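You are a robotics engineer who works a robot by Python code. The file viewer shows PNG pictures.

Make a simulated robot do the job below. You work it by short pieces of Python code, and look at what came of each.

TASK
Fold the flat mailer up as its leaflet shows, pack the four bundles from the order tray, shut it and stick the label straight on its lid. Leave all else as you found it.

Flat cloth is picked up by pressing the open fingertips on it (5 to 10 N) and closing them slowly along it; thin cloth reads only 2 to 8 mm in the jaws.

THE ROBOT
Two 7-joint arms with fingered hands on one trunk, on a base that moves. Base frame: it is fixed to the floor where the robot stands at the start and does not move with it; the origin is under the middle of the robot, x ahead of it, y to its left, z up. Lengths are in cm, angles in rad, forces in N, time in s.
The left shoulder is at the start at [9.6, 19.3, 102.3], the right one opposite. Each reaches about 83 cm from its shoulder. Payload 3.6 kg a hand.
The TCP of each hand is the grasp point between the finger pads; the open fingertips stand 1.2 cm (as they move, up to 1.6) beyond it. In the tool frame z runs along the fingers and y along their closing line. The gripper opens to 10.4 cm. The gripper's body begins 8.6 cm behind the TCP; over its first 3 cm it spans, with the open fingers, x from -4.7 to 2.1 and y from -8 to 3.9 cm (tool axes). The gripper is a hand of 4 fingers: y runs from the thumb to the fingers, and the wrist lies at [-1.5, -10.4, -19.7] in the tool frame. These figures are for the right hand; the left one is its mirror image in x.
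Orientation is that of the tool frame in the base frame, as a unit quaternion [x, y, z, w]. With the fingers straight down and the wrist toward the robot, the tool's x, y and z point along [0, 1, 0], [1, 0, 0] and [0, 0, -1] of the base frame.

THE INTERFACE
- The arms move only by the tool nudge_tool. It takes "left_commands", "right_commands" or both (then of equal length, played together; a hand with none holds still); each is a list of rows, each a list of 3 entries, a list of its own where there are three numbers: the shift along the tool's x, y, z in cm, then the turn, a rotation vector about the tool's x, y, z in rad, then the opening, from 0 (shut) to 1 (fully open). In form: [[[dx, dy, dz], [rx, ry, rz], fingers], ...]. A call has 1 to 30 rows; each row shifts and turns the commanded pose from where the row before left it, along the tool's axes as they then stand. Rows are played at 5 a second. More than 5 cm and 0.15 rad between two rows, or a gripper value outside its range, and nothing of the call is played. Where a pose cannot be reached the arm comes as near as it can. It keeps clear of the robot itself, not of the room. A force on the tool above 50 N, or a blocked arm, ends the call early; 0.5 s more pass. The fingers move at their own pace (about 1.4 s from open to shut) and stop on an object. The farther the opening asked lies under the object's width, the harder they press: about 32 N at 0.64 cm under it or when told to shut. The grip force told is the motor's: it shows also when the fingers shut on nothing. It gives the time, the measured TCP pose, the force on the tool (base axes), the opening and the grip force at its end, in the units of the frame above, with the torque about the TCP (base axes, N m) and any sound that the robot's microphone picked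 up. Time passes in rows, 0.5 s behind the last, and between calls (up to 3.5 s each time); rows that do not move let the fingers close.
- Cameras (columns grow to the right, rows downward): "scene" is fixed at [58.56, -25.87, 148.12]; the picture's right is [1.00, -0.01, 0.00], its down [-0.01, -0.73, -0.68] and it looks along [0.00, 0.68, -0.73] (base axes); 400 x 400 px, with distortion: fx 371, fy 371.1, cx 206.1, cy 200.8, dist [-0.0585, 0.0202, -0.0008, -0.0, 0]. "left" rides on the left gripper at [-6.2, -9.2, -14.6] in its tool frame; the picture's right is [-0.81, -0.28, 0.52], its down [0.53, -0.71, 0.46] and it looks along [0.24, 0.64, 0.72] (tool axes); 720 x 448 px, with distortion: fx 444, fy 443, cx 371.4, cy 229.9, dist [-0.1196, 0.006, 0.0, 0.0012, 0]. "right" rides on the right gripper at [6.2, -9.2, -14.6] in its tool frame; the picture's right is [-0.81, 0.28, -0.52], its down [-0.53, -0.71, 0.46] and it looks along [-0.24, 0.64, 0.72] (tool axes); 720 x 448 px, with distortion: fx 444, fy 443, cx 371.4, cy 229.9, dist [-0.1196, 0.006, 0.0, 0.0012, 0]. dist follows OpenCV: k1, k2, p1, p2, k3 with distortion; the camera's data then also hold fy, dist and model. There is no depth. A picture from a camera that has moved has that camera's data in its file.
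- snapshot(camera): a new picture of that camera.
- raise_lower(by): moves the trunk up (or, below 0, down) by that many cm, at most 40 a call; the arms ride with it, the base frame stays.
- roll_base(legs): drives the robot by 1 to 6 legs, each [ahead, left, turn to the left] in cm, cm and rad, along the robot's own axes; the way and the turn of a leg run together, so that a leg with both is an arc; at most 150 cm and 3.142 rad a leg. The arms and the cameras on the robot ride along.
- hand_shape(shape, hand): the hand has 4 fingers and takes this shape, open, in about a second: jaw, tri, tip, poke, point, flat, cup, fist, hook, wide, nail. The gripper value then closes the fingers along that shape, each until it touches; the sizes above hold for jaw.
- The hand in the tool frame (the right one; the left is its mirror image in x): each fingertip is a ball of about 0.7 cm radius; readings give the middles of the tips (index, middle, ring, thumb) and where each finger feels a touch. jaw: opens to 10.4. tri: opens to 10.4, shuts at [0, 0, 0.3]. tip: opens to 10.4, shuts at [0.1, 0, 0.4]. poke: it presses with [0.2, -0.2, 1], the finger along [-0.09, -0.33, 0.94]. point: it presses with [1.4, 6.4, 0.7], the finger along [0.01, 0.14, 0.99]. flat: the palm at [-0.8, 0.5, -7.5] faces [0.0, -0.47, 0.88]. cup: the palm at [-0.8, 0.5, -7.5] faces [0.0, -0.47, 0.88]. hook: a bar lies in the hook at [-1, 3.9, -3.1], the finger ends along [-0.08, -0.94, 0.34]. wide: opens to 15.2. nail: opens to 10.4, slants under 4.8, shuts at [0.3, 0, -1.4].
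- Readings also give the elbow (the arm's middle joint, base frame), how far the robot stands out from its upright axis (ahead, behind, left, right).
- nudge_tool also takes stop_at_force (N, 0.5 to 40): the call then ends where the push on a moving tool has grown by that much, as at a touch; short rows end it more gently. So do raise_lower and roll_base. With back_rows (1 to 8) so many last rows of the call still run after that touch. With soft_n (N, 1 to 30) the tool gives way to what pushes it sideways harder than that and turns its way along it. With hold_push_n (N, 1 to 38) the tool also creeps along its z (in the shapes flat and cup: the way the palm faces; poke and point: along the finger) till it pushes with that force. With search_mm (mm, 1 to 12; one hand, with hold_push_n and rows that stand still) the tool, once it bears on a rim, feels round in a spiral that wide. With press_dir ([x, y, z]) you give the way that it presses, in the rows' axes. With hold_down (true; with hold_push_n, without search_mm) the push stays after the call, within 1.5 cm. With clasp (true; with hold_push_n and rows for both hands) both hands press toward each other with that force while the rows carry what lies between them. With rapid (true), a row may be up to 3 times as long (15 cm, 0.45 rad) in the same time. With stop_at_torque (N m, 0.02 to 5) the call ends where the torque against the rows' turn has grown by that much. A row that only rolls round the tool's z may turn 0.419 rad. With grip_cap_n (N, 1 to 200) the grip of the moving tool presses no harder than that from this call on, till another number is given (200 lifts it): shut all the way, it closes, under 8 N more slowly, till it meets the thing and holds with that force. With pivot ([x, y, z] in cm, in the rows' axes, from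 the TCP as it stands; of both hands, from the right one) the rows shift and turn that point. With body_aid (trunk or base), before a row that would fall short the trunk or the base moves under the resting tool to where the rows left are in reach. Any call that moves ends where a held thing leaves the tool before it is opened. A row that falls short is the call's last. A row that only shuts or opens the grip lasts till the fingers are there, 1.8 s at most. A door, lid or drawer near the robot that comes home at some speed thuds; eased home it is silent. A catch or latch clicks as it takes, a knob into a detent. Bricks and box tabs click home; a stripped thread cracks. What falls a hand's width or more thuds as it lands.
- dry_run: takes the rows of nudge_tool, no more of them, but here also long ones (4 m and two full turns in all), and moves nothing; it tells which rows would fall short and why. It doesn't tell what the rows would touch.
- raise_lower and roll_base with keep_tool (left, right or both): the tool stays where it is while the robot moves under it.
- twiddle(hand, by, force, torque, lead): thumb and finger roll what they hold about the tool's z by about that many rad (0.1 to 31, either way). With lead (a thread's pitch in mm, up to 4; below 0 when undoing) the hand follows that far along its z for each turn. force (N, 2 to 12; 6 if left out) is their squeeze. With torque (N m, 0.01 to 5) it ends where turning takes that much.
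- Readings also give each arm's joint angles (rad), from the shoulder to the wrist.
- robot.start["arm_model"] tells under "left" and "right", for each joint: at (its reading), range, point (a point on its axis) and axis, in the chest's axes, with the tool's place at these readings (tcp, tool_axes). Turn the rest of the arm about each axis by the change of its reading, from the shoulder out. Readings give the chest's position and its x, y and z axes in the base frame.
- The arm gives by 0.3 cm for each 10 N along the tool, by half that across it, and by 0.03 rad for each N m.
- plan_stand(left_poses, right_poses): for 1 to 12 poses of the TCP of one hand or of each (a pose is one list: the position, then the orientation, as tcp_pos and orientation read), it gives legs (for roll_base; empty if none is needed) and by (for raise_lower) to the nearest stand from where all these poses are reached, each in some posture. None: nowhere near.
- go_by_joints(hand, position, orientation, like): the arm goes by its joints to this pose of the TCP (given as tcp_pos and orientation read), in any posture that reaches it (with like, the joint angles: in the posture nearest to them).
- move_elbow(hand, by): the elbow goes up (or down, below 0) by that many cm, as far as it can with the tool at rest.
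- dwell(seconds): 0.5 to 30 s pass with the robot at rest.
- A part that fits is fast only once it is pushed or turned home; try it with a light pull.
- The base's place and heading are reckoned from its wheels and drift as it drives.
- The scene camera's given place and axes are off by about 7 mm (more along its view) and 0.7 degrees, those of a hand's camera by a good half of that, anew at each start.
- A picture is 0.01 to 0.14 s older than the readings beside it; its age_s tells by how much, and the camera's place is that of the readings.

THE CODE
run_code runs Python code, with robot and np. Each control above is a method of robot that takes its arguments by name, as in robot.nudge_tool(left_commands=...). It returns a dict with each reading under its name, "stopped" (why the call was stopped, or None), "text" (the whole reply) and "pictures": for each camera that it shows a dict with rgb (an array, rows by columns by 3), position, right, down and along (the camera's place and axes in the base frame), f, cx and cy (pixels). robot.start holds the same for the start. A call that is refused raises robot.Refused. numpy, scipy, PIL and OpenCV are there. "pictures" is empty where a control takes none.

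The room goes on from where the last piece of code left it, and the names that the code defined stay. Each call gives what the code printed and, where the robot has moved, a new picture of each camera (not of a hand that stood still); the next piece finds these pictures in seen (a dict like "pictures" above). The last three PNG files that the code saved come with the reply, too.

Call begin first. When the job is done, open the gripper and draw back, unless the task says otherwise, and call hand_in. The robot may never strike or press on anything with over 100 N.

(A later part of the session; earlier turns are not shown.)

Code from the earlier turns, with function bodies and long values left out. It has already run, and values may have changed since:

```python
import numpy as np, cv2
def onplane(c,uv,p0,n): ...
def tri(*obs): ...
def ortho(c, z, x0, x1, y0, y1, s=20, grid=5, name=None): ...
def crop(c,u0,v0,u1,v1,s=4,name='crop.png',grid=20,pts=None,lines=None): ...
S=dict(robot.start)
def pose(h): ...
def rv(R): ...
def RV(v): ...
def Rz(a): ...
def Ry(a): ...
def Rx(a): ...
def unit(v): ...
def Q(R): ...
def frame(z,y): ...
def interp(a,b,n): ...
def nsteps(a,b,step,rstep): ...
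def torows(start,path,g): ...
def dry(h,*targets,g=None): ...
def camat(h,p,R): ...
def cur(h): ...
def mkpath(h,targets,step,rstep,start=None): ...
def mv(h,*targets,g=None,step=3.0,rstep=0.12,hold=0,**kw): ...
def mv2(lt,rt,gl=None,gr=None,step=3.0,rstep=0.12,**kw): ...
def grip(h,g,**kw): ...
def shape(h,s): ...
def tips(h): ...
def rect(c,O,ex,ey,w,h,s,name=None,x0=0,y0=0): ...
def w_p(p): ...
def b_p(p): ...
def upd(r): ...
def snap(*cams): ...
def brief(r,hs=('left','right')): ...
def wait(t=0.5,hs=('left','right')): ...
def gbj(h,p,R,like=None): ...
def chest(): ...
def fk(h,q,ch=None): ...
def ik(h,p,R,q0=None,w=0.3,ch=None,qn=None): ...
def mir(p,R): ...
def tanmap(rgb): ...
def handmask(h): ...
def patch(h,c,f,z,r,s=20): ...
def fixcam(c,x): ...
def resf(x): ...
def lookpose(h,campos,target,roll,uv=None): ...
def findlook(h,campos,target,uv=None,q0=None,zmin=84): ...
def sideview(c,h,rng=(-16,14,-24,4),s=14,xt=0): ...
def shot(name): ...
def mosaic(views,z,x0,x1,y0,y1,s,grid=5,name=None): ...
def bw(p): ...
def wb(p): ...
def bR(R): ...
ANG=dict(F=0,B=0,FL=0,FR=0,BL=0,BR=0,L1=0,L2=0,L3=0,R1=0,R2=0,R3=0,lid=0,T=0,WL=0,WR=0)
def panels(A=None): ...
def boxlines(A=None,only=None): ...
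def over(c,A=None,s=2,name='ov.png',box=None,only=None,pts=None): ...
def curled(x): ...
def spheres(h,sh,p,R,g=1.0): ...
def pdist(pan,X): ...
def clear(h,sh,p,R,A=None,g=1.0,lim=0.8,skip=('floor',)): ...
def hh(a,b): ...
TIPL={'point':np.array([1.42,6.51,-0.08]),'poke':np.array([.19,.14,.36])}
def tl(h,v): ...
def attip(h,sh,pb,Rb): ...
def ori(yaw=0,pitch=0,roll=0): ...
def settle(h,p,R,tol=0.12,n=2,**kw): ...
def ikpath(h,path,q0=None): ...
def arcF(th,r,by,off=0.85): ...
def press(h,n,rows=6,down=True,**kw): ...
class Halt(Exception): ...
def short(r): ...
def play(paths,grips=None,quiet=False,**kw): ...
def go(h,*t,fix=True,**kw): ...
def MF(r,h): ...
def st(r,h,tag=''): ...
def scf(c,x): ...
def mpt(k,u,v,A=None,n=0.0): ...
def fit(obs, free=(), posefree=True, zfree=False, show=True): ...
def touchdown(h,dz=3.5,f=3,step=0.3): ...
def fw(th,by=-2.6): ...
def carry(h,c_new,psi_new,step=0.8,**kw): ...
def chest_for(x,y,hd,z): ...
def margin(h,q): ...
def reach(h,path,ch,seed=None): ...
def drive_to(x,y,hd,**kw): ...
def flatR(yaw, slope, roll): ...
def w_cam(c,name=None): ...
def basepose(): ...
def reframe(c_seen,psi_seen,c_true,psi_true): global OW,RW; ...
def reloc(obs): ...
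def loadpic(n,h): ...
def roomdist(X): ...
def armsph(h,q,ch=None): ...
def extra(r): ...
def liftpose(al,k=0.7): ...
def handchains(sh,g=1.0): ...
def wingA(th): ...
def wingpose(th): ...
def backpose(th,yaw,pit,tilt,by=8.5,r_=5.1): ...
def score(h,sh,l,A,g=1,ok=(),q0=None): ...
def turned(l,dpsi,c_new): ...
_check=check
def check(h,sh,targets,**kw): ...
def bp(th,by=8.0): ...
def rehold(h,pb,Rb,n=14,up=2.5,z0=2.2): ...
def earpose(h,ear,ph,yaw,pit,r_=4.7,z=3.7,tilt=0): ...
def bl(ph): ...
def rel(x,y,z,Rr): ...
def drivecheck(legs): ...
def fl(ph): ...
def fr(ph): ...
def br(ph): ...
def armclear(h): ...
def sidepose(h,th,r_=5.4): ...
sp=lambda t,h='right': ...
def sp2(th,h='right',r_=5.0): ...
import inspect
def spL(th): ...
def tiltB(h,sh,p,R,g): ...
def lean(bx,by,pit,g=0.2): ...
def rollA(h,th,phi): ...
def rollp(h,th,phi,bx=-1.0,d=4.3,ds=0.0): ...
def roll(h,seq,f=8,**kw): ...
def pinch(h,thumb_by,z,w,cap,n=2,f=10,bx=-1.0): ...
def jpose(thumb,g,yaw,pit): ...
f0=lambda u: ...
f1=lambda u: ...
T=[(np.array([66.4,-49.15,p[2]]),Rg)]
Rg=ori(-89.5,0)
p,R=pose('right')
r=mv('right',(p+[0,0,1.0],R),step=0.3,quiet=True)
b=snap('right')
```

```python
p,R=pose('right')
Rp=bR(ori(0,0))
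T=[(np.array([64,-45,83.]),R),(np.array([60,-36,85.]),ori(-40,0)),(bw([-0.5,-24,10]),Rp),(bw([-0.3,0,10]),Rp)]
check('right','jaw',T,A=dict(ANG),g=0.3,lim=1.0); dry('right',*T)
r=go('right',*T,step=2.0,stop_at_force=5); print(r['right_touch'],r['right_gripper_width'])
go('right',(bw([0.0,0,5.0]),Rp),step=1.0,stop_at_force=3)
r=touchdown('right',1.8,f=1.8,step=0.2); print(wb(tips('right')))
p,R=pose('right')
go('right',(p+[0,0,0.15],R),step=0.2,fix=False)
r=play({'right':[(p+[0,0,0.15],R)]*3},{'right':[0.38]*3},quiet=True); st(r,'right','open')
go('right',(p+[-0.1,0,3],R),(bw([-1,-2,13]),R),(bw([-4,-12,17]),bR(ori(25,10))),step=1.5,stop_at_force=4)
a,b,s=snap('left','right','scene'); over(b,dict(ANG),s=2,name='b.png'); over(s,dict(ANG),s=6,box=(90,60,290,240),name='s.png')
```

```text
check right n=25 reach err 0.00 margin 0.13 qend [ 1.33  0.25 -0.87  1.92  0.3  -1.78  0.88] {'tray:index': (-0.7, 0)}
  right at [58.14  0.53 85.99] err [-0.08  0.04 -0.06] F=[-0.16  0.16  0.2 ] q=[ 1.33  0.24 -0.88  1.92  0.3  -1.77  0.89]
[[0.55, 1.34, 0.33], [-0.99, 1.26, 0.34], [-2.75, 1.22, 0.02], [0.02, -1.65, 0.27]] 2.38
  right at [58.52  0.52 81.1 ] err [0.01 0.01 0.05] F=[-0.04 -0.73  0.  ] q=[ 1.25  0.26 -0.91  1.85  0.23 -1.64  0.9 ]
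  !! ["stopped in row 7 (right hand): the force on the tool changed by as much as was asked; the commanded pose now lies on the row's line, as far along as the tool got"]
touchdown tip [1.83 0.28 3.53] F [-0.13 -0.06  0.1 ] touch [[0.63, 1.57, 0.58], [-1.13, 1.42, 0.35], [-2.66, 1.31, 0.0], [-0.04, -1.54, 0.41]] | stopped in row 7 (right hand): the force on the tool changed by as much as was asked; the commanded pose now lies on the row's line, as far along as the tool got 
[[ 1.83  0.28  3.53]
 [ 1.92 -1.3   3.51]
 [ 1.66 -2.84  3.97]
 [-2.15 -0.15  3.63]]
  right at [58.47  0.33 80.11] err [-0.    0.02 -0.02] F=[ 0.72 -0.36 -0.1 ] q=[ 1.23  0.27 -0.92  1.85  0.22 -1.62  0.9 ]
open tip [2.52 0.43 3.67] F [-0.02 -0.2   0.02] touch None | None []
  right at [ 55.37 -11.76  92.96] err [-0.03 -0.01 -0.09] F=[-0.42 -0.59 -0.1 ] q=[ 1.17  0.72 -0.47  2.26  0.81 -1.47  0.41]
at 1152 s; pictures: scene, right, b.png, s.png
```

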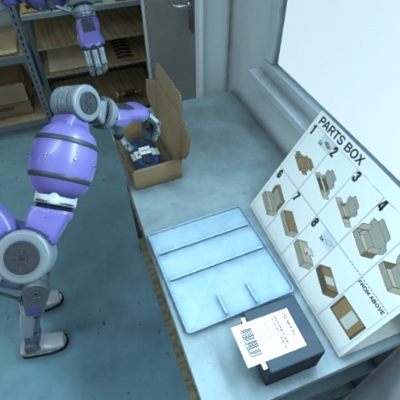

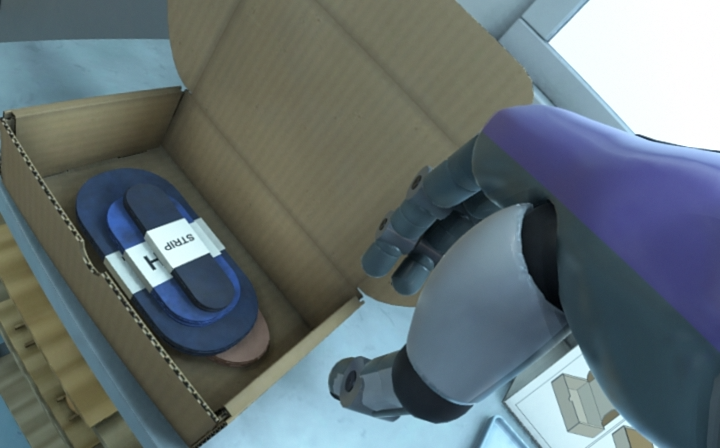

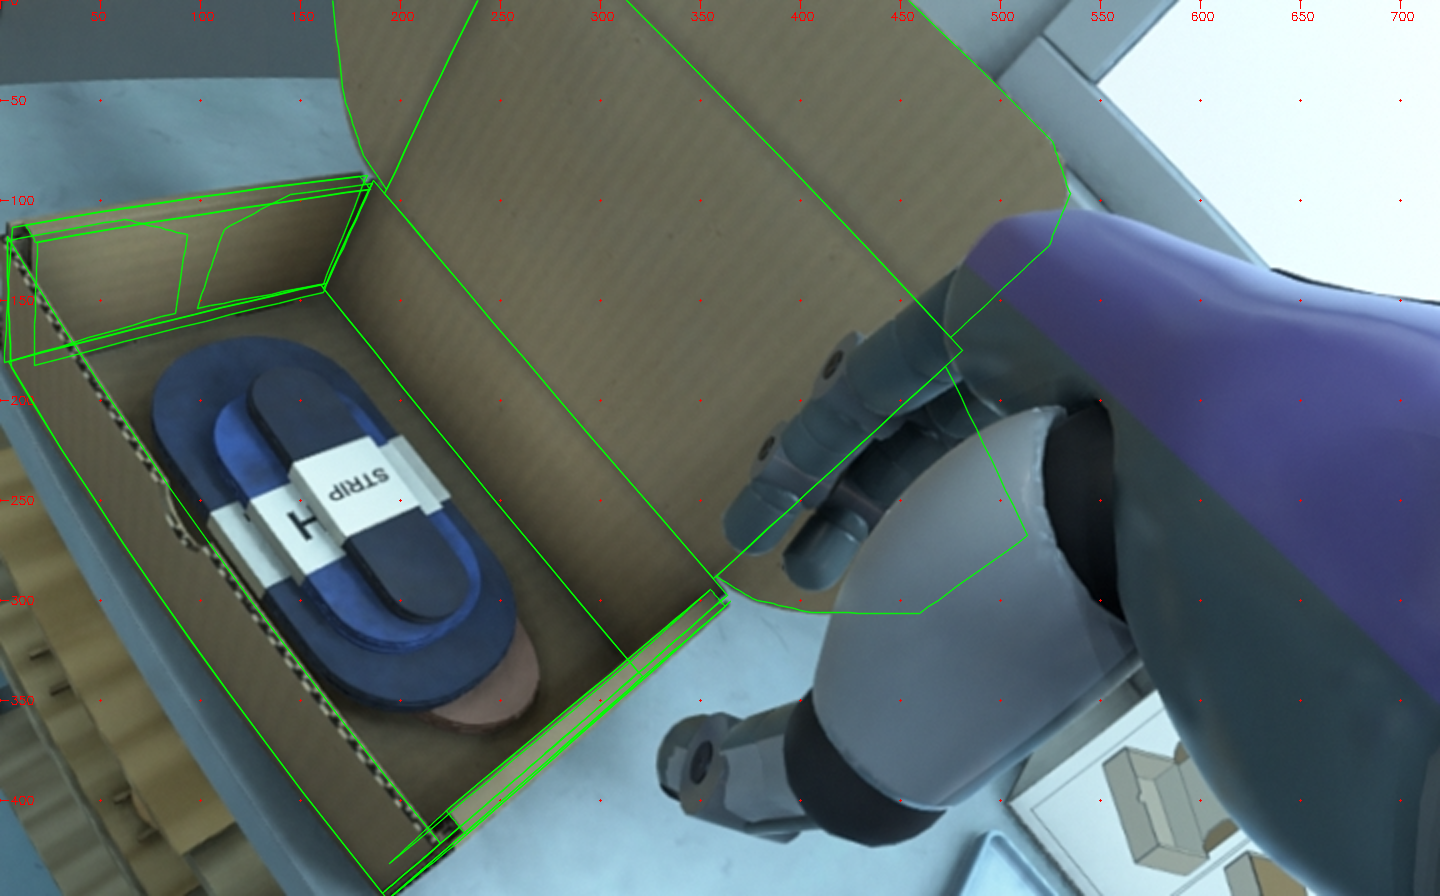

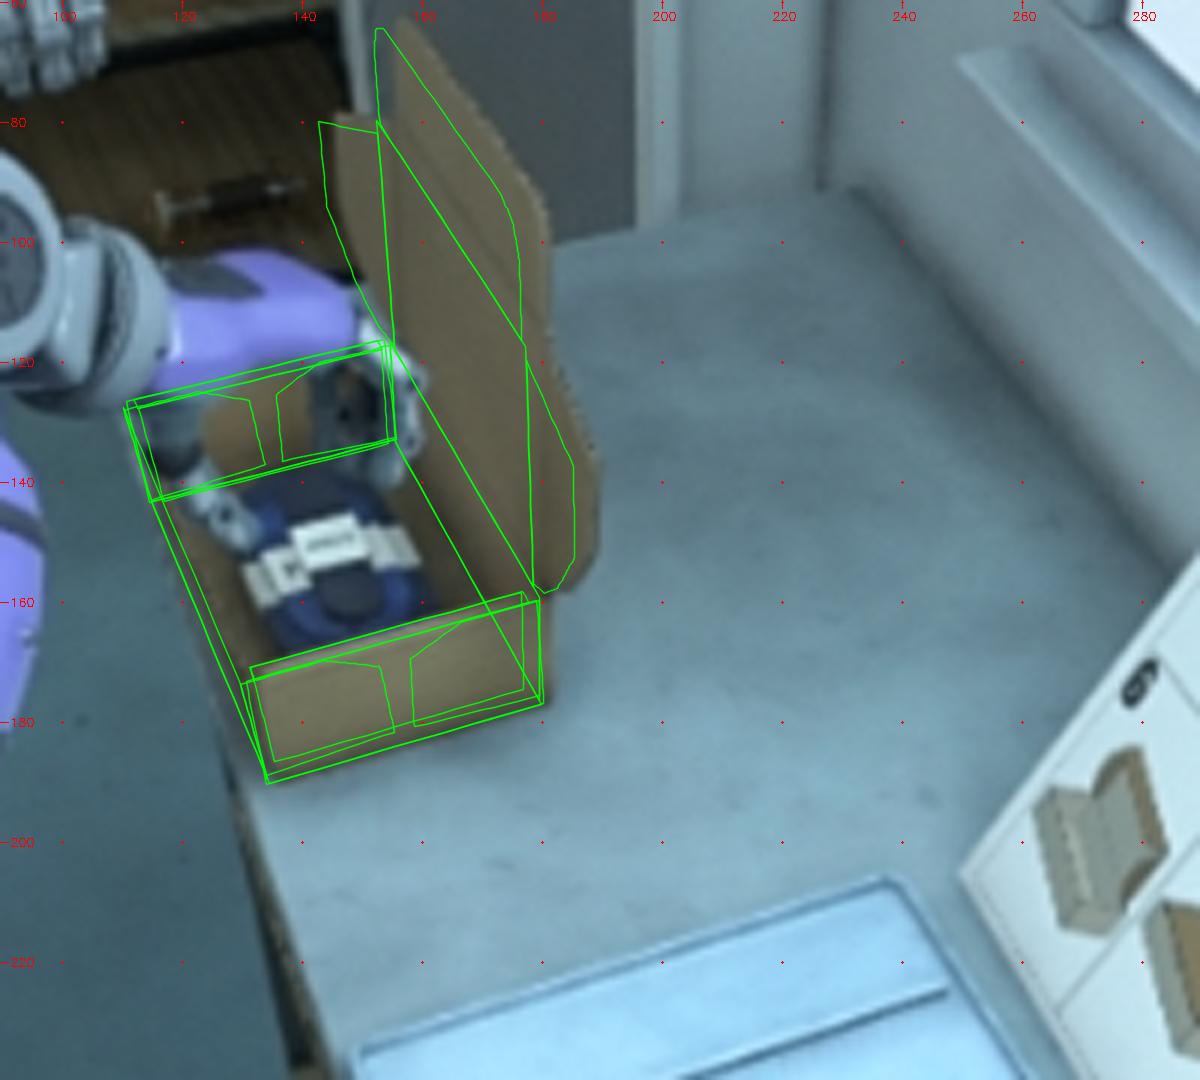

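```python
obs=[(b,('L1',6.55,6.78,-0.1),(181,87)),(b,('B',6.3,11.0),(186,90)),(b,('L1',6.55,-6.78,-0.1),(5,111)),(b,('B',6.3,-11.0),(364,302)),(b,('R1',6.55,-6.78,-0.1),(229,423)),(b,('T',5.1,-9.1),(535,97)),(a,('floor',-6.8,11.4),(438,257)),(a,('F',6.3,-11.0),(344,83)),(a,('lid',12.9,-10.2),(156,93))]
fit(obs,free=['B','lid'])
def wingp(h,th,u=4.3,v=6.8,yaw=None,pit=35,A=None,tv=None):
    k='WR' if h=='right' else 'WL'; sg=1 if h=='right' else -1
    A=dict(ANG if A is None else A); A[k]=th; o,U,V,N,_=panels(A)[k]
    if yaw is None: yaw=np.interp(th,[0,50,95],[82,78,68])
    Rw=bR(ori(sg*yaw,pit)); tv=tl(h,TIPL['point']) if tv is None else tv
    return bw(o+u*U+v*V-0.9*N)-Rw@tv,Rw
HLs=(bw([-0.25,0.0,4.7]),bR(ori(-90,0)))
q=None
for th in (-15,0,20,45,70,92):
    A=dict(ANG);A['WR']=max(th,0); l=wingp('right',th)
    print(th,wb(l[0]).round(1),end=' ')
    try: q=check('right','point',[l],A=A,start=l,q0=q,lim=1.5)
    except Halt as ex: print(ex)
    print('    hh',hh(('right','point',*l),('left','jaw',*HLs,0.05)))
check('left','jaw',[(HLs[0]+[-2,8,9],HLs[1]),(HLs[0]+[0,0,7],HLs[1]),HLs],A=dict(ANG),g=0.05,lim=2.5)
```

```text
fit c [58.43  0.44 76.05] psi 4.12 deg {'B': np.float64(87.2), 'lid': np.float64(0.2)} res [ 1.9 -1.4 -0.1  0.4 -0.4  0.1 -1.  -3.3 -0.3  1.5  0.9  0.4  0.7  0.5 -3.2  0.8  0.6  0.1]
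-15 [  9.9 -19.6   9.2] check right n=1 reach err 2.01 margin 0.16 qend [ 1.74  0.37 -0.54  0.19  1.86 -1.67 -1.82] {}
out of reach
    hh (11.1, 'index', 'ring')
0 [  8.8 -19.9   9.2] check right n=1 reach err 1.08 margin 0.16 qend [ 1.73  0.37 -0.46  0.2   1.79 -1.7  -1.82] {'WR:index': (-0.1, 0)}
out of reach
    hh (10.9, 'index', 'ring')
20 [  7.2 -20.    9.3] check right n=1 reach err 0.01 margin 0.25 qend [ 1.53  0.37 -0.04  0.56  1.48 -1.75 -1.63] {'WR:index': (0.1, 0)}
    hh (10.3, 'index', 'ring')
45 [  5.2 -19.3   9.4] check right n=1 reach err 0.00 margin 0.28 qend [ 1.34  0.38  0.02  0.89  1.52 -1.73 -1.46] {'WR:index': (0.1, 0)}
    hh (9.2, 'index', 'ring')
70 [  3.4 -18.    9.5] check right n=1 reach err 0.00 margin 0.35 qend [ 1.17  0.36  0.08  1.19  1.52 -1.65 -1.3 ] {'WR:index': (0.1, 0)}
    hh (7.6, 'index', 'ring')
92 [  2.3 -16.4   9.5] check right n=1 reach err 0.00 margin 0.43 qend [ 1.05  0.34  0.12  1.39  1.48 -1.57 -1.18] {'WR:index': (0.1, 0)}
    hh (6.0, 'index', 'ring')
check left n=14 reach err 0.00 margin 0.46 qend [ 1.81  0.53 -1.49  1.5  -1.44  0.94  2.46] {'ARM/T': (0.6, 13), 'ARM/lid': (2.2, 13)}
at 1152 s; pictures: none, as the robot has not moved
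```

```python
r=upd(robot.roll_base(legs=[[5,0,0]],keep_tool='both')); brief(r); print(basepose())
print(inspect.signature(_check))
for yaw,rl in ((-90,0),(-90,8),(-90,-8),(-75,0)):
    HLs=(bw([-0.25,0.0,4.7]),bR(ori(yaw,0,rl))); print(yaw,rl,np.round(HLs[1][:,2],2),end=' ')
    try: check('left','jaw',[(HLs[0]+[-2,8,9],HLs[1]),(HLs[0]+[0,0,7],HLs[1]),HLs],A=dict(ANG),g=0.05,lim=2.5)
    except Halt as ex: print(ex)
l=wingp('right',-14)
TR=[(np.array([55,-25,93.]),ori(60,25)),(l[0]+[-3,-6,3],l[1]),(l[0]+[0,-3.5,0],l[1]),l]
try: check('right','point',TR+[wingp('right',t) for t in (0,)],A=dict(ANG),lim=1.5)
except Halt as ex: print(ex)
```

```text
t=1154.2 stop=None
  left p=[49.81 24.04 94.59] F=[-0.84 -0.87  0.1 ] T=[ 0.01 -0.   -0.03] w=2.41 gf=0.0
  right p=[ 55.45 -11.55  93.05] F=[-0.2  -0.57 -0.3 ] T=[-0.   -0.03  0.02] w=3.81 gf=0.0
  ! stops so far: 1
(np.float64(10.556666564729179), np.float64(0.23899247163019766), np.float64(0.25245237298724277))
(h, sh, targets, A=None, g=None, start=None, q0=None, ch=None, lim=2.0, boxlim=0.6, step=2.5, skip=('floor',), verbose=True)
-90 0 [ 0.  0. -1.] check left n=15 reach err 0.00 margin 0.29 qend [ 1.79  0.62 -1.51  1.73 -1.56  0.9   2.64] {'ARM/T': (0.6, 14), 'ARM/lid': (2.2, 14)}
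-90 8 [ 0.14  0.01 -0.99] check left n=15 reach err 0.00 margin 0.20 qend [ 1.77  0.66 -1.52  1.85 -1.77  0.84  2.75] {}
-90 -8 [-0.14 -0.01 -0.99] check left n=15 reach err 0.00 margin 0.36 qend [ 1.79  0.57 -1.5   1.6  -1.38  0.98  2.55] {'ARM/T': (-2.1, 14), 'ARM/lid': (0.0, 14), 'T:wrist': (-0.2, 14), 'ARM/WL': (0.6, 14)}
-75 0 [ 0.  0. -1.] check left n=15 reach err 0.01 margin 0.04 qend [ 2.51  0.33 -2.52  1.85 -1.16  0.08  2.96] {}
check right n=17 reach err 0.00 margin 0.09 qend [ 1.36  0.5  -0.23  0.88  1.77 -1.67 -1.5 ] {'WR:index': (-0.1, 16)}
at 1154 s; pictures: scene
```

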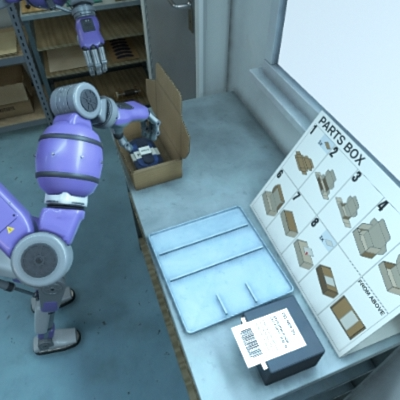

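```python
go('right',TR[0],stop_at_force=6); shape('right','point'); wait(1.5,('right',)); grip('right',1.0,grip_cap_n=200)
HLs=(bw([-0.25,0.0,5.6]),bR(ori(-90,0,7)))
go('left',(HLs[0]+[-2,10,9],HLs[1]),(HLs[0]+[0,0,6],HLs[1]),g=0.06,stop_at_force=6); go('left',HLs,step=1.5,stop_at_force=4)
touchdown('left',1.5)
def vdir(h): return (pose(h)[1].T@np.array([0,0,-1.])).tolist()
press('left',20,rows=8,press_dir=vdir('left')); print(wb(tips('left')))
p,R=pose('right'); TVR=R.T@(tips('right')[0]-p); print(TVR)
l=wingp('right',-14,tv=TVR)
go('right',(l[0]+[-3,-6,3],l[1]),(l[0]+[0,-3.5,0],l[1]),stop_at_force=5); go('right',l,step=1.0,stop_at_force=3); print(wb(tips('right'))[0])
a,b,s=snap('left','right','scene'); over(b,dict(ANG),s=2,name='b.png'); over(a,dict(ANG),s=2,name='a.png'); over(s,dict(ANG),s=6,box=(90,60,290,240),name='s.png')
```

```text
right at [ 54.96 -25.05  93.05] err [-0.04 -0.05  0.05] F=[ 0.84 -0.62 -0.5 ] q=[ 0.5   1.03  0.26  2.02  1.87 -1.15 -0.78]
right point None [[1.42, 6.39, -0.16], [-0.93, -0.77, -5.17], [-2.48, -1.19, -5.82], [1.82, 3.36, -2.84]]
t=1164.1 stop=None
  right p=[ 54.95 -25.02  93.05] F=[-0.13 -0.06 -0.5 ] T=[-0.02 -0.    0.01] w=9.59 gf=0.0
  ! left_mean force: [0.1, -0.02, 0.02]
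  ! right_mean force: [-0.01, 0.2, 0.08]
  ! stops so far: 1
t=1164.4 stop=None
  right p=[ 54.95 -25.02  93.05] F=[0.55 0.97 1.3 ] T=[-0.02 -0.02  0.02] w=9.59 gf=0.0
  ! left_mean force: [0.03, 0.73, 0.29]
  ! right_mean force: [-0.11, -0.01, -0.02]
  ! stops so far: 1
  left at [58.18  0.43 87.66] err [0.   0.01 0.01] F=[0.13 0.38 0.3 ] q=[ 1.89  0.67 -1.45  1.91 -1.66  0.96  2.79]
  left at [58.22  0.51 81.59] err [ 0.04  0.09 -0.06] F=[0.6  0.21 0.2 ] q=[ 1.79  0.66 -1.51  1.85 -1.73  0.86  2.74]
  !! ["stopped in row 4 (left hand): the force on the tool changed by as much as was asked; the commanded pose now lies on the row's line, as far along as the tool got"]
touchdown tip [-0.78 -1.03  4.43] F [ 0.37 -0.45  0.9 ] touch [[-0.96, 0.96, 1.21], None, None, None] | stopped in row 4 (left hand): the force on the tool changed by as much as was asked; the commanded pose now lies on the row's line, as far along as the tool got 
t=1182.5 stop=None
  left p=[58.36  0.15 80.83] F=[ 1.43  0.45 19.2 ] T=[-0.15  0.09 -0.01] w=0.50 gf=0.0
  ! left_mean force: [-0.78, 0.43, 17.1]
  ! left_touch: [[-0.98, 0.87, 1.17], -, -, [-0.26, -1.39, 1.2]]
  ! right_mean force: [0.05, -0.04, 0.15]
  ! stops so far: 1
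[[-0.66 -1.12  4.29]
 [ 1.04 -1.28  4.59]
 [ 2.53 -1.42  5.2 ]
 [-0.07  0.82  4.54]]
[1.48 6.33 0.05]
  right at [ 69.75 -22.01  85.27] err [ 0.02 -0.18 -0.19] F=[-0.12  0.57 -0.2 ] q=[ 1.5   0.53 -0.35  0.63  1.83 -1.72 -1.64]
  right at [ 69.93 -18.47  85.31] err [ 0.2  -0.14 -0.15] F=[-0.06  0.44  0.  ] q=[ 1.43  0.5  -0.34  0.77  1.83 -1.65 -1.55]
[  9.37 -14.31  12.85]
at 1196 s; pictures: scene, right, left, b.png, a.png, s.png
```

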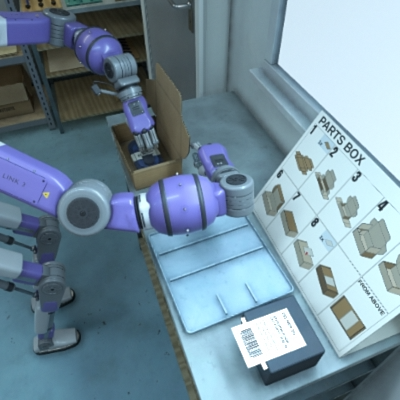

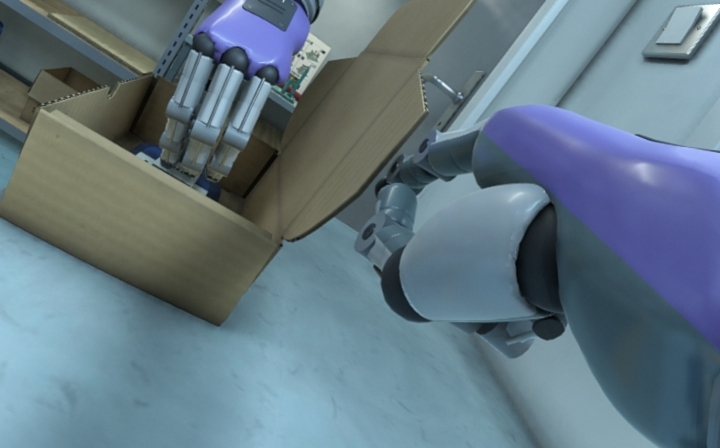

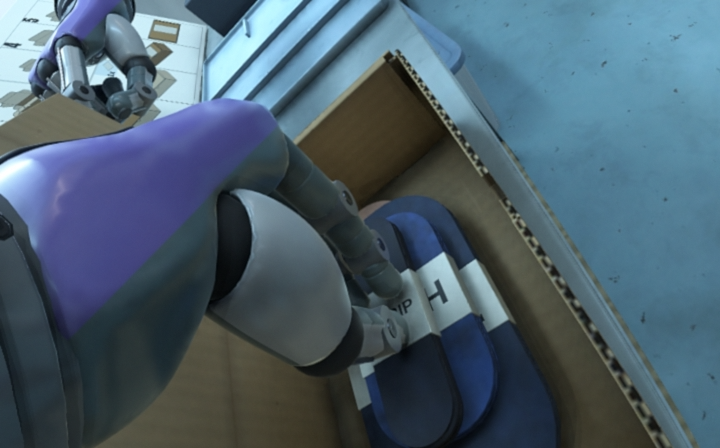

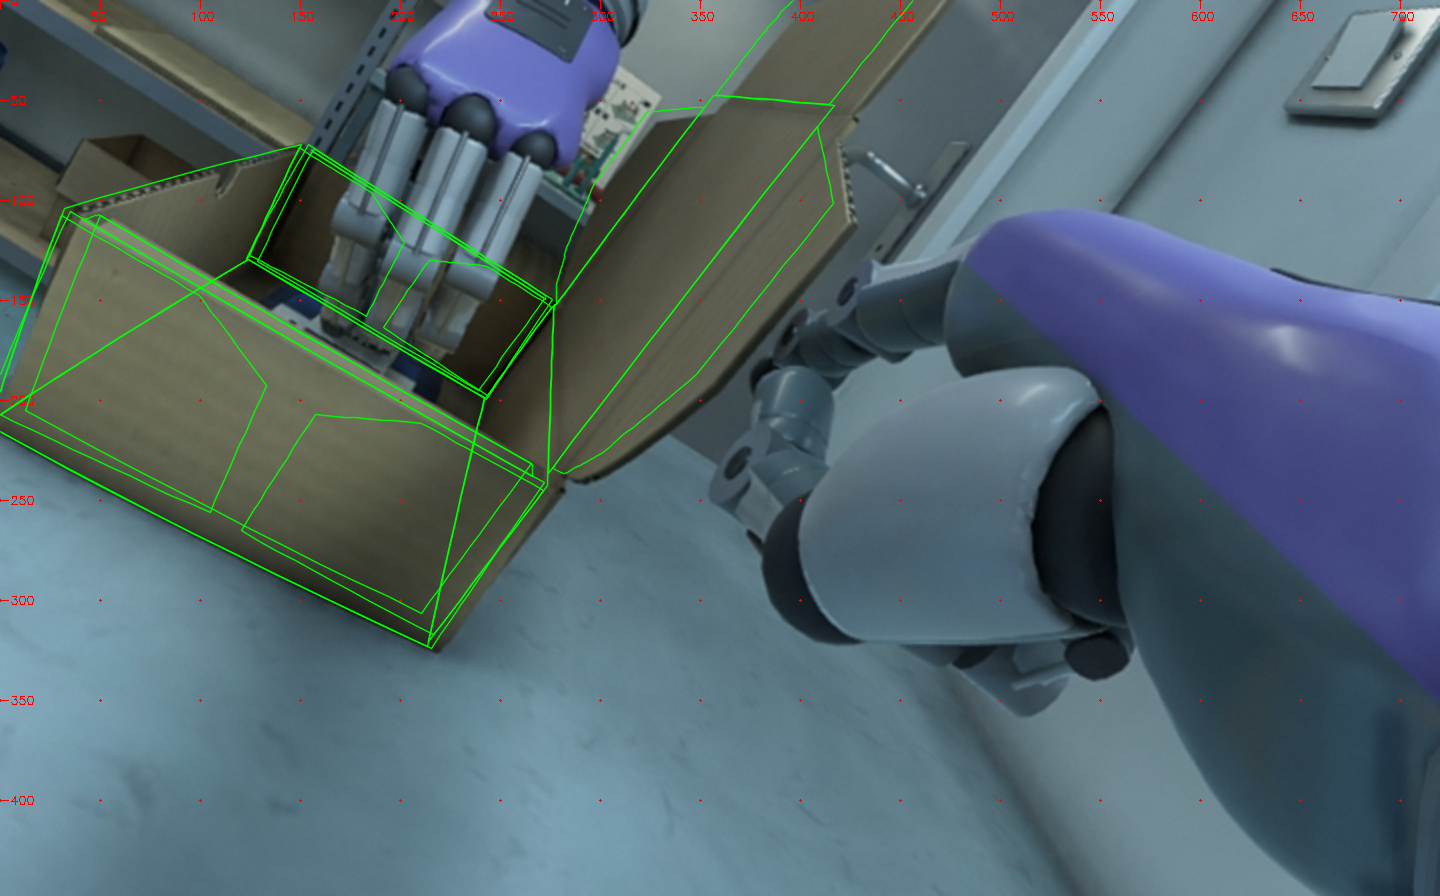

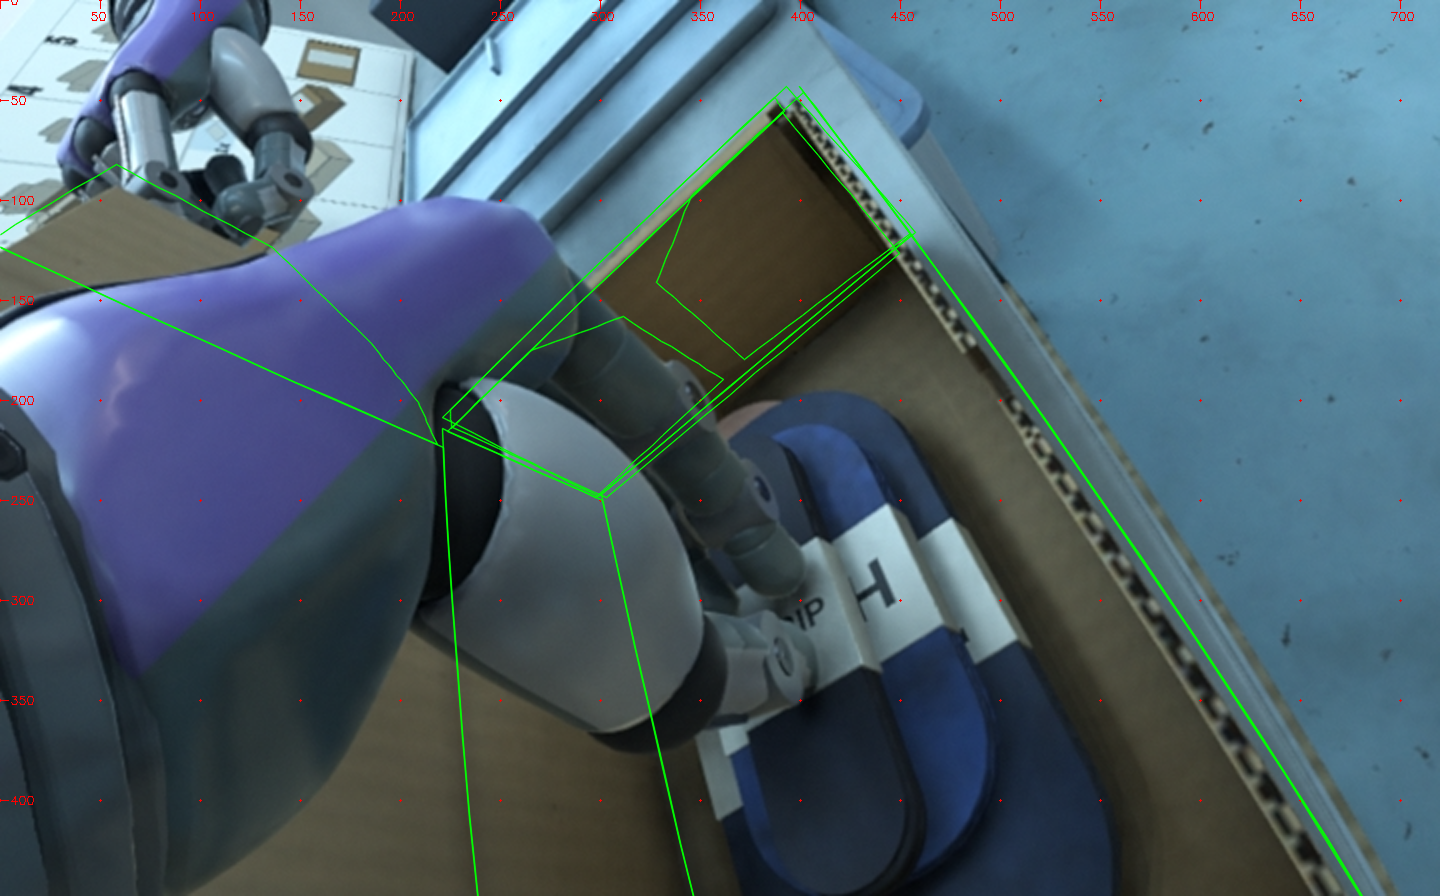

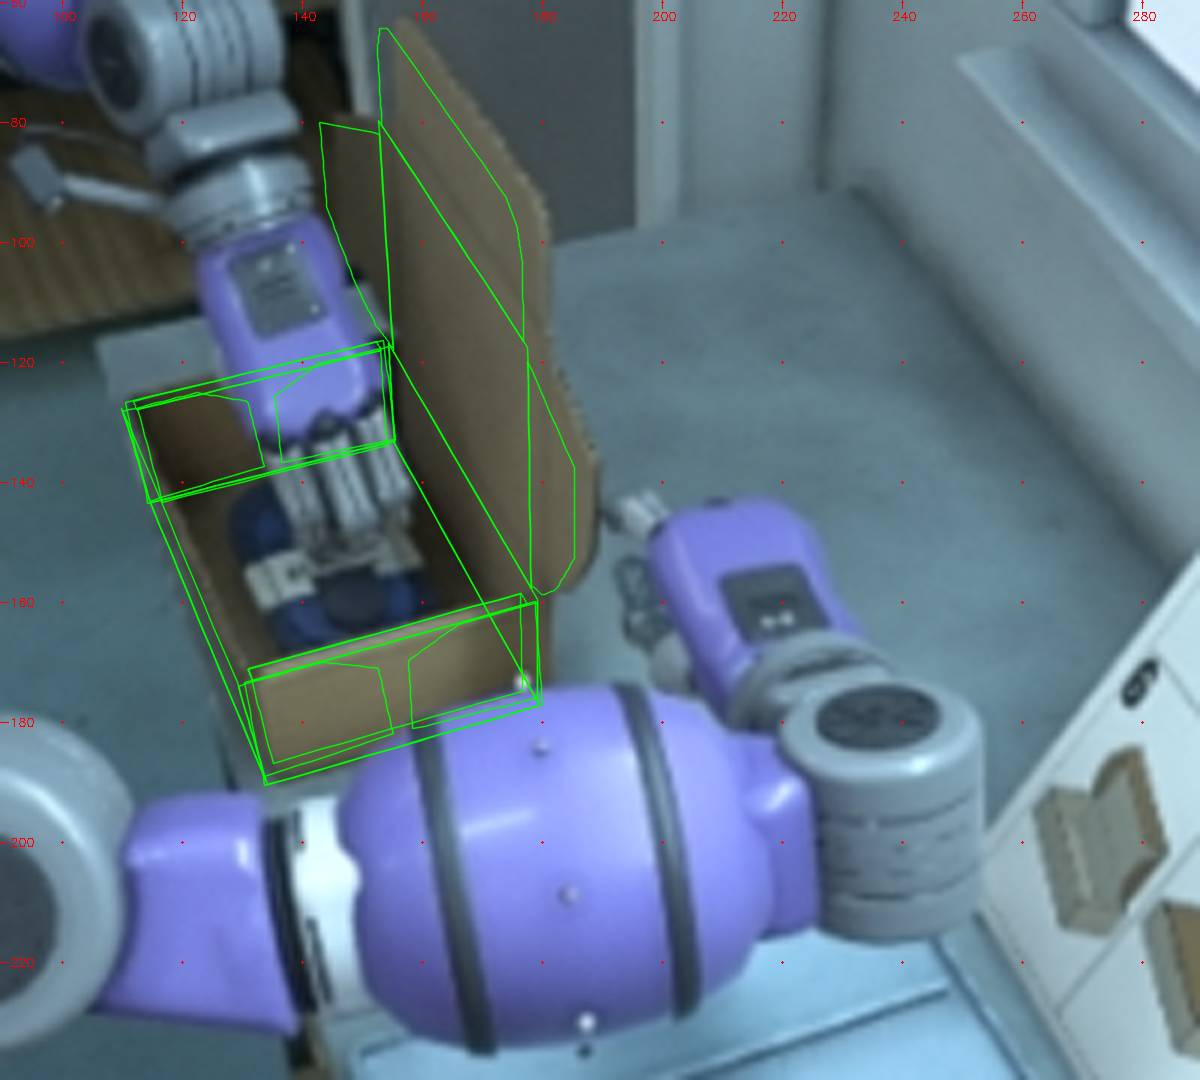

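```python
import inspect
a,b,s=snap('left','right','scene')
over(a,s=2,name='a.png'); over(b,s=2,name='b.png'); over(s,s=6,box=(90,60,290,240),name='s.png')
print(pose('left')[0],pose('right')[0],wb(tips('right')[0]),S['left_contact_force'])
```

```text
[58.3   0.2  80.88] [ 69.93 -18.47  85.31] [  9.37 -14.31  12.85] [-0.04 -0.41 19.6 ]
at 1196 s; pictures: a.png, b.png, s.png
```

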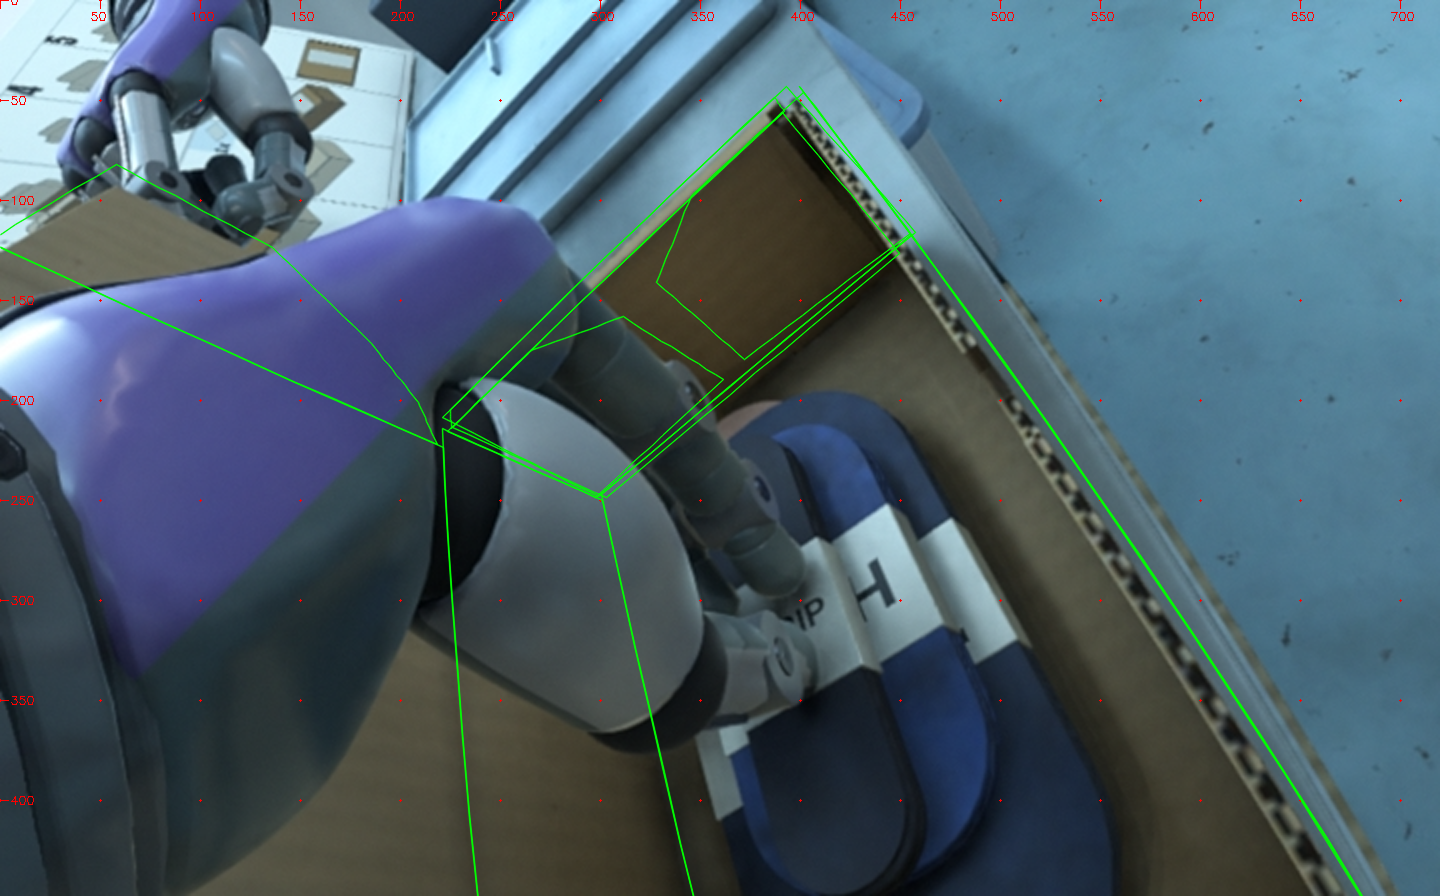

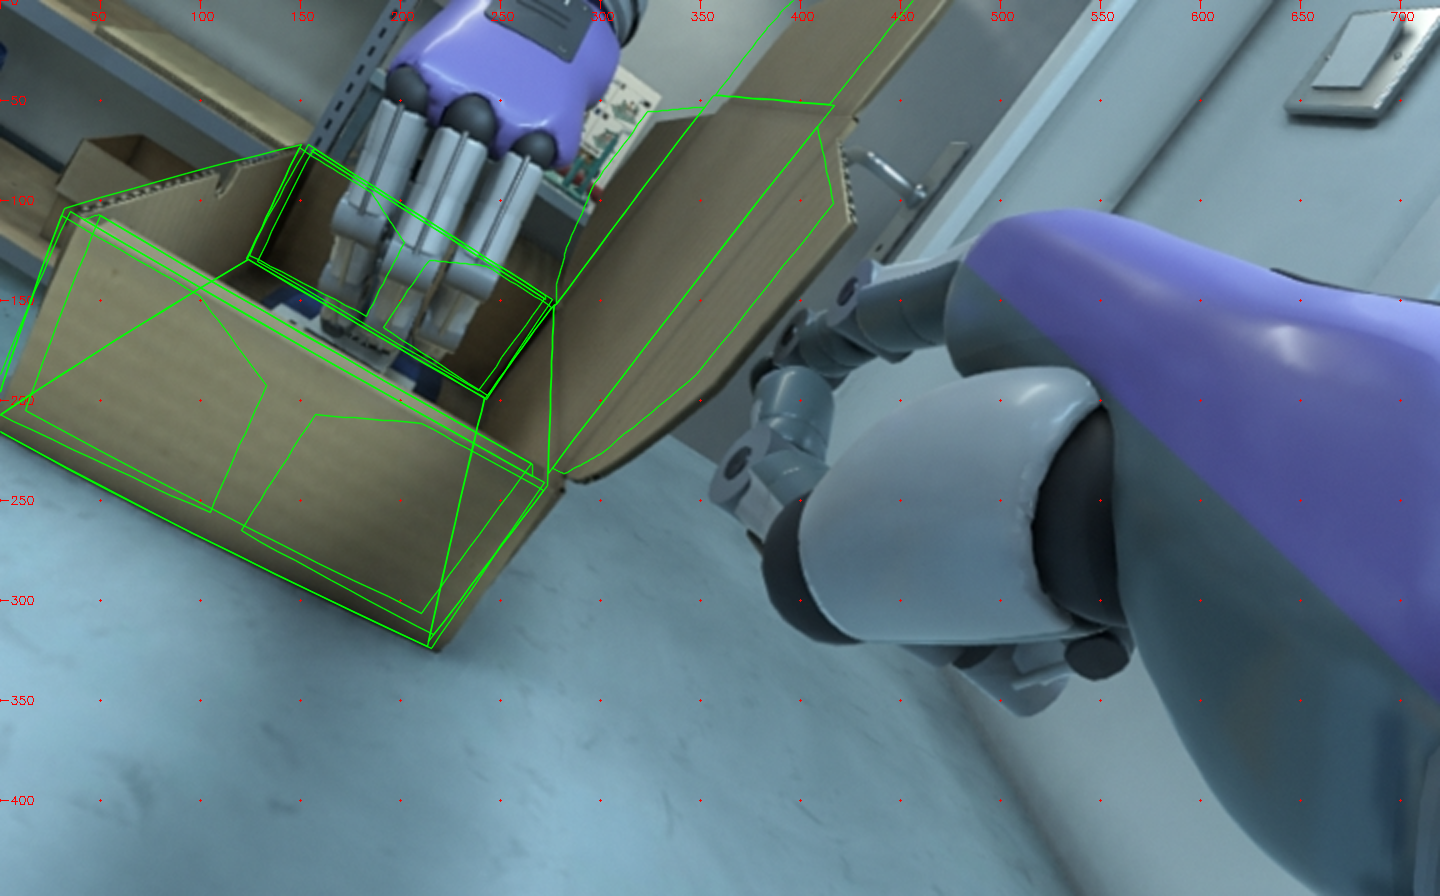

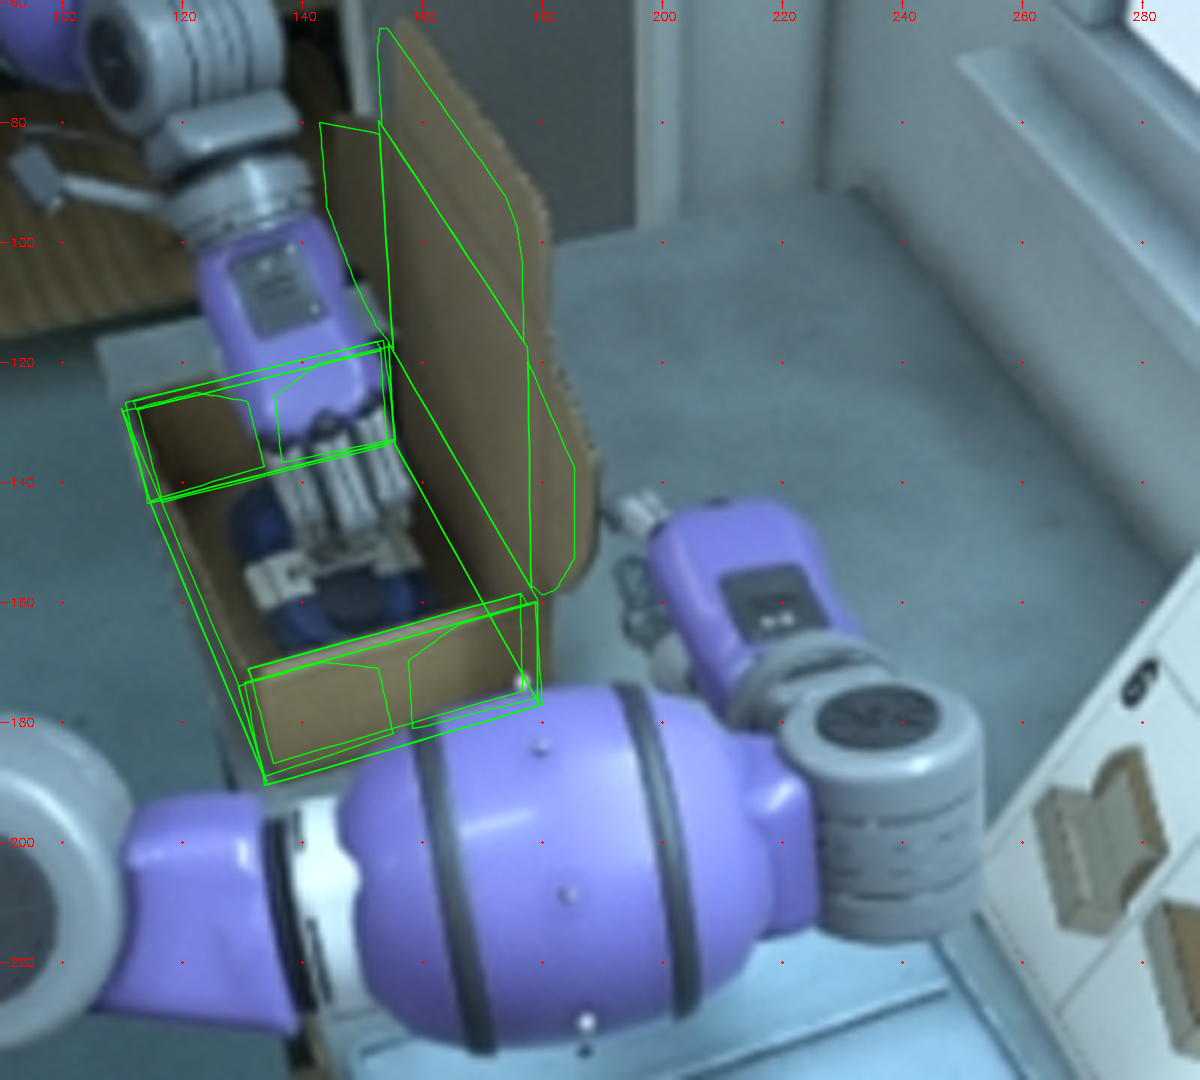

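```python
obs=[(b,('R1',0,6.78,-0.15),(218.5,326)),(b,('R1',6.4,-6.78,-0.15),(35,110)),(b,('WR',5.4,10.5),(426,112)),(b,('lid',12.9,-10.2),(428,59)),(b,('WR',0,.2),(283,241)),
     (a,('F',6.3,-11),(397,52)),(a,('F',6.3,-11),('F',6.3,11),(600,366)),(a,('WR',5.4,10.5),(54,93)),(b,('WL',5.4,10.5),(328,61)),(b,('F',6.3,11),(151,75))]
fit(obs,free=['B','lid','WR','WL','F'])
over(b,s=2,name='b.png')
path=[wingp('right',th,tv=TVR) for th in (-8,0,15,30,45,60,75,85,93)]
check('right','point',path,A=lambda t:{'WR':-0+t*93},boxlim=0.4)
for th in (0,45,75,93):
    p,R=wingp('right',th,tv=TVR); print(th,wb(p+R@TVR),hh(('right','point',p,R),('left','jaw',*pose('left'),0.06)))
```

```text
fit c [58.65  0.52 76.05] psi 3.80 deg {'B': np.float64(82.8), 'lid': np.float64(4.3), 'WR': np.float64(-0.3), 'WL': np.float64(17.7), 'F': np.float64(89.2)} res [-1.2  0.1  1.8 -3.   1.5 -0.7 -2.1  2.   1.6 -1.5 -4.2 -2.1  0.5 -1.3 -1.7  0.9 -1.1  4.9 -0.2]
check right n=9 reach err 0.00 margin 0.36 qend [ 0.91  0.65 -0.16  1.61  1.81 -1.24 -1.13] {'WR:index': (-0.3, 6)}
0 [  8.68 -14.5   13.  ] (11.5, 'index', 'ring')
45 [  5.38 -13.88  13.16] (9.4, 'index', 'ring')
75 [  3.86 -12.18  13.24] (7.3, 'index', 'ring')
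93 [  3.44 -10.87  13.26] (6.0, 'index', 'ring')
at 1196 s; pictures: b.png
```

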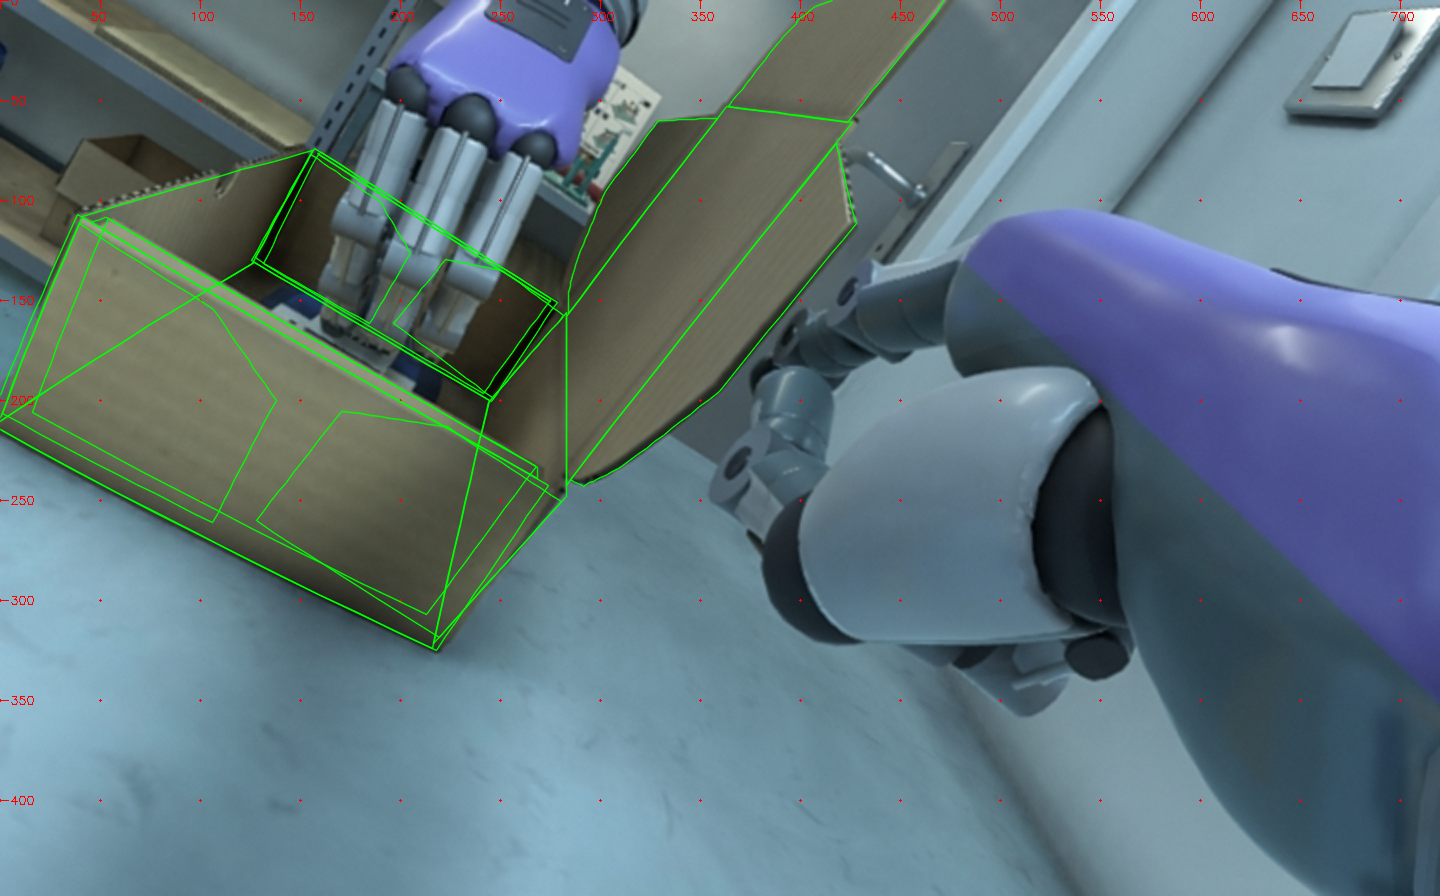

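```python
r=mv('right',*[wingp('right',th,tv=TVR) for th in (-8,0,8,16,24)],step=0.7,quiet=True,stop_at_force=10); st(r,'right','24')
r=mv('right',*[wingp('right',th,tv=TVR) for th in (32,40,48)],step=0.7,quiet=True,stop_at_force=10); st(r,'right','48')
print(S['left_contact_force'])
a,b,s=snap('left','right','scene')
over(b,A={'WR':48},s=2,name='b.png'); over(s,A={'WR':48},s=6,box=(90,60,290,240),name='s.png')
```

```text
24 tip [  6.87 -14.69  13.05] F [ 0.42 -1.21 -0.3 ] touch [[2.04, 6.16, -1.34], None, None, None] | None []
48 tip [  5.34 -14.01  13.14] F [ 1.91 -0.89 -0.8 ] touch [[1.87, 6.14, 0.11], None, None, None] | None []
[-0.84 -0.87 21.  ]
at 1199 s; pictures: scene, right, b.png, s.png
```

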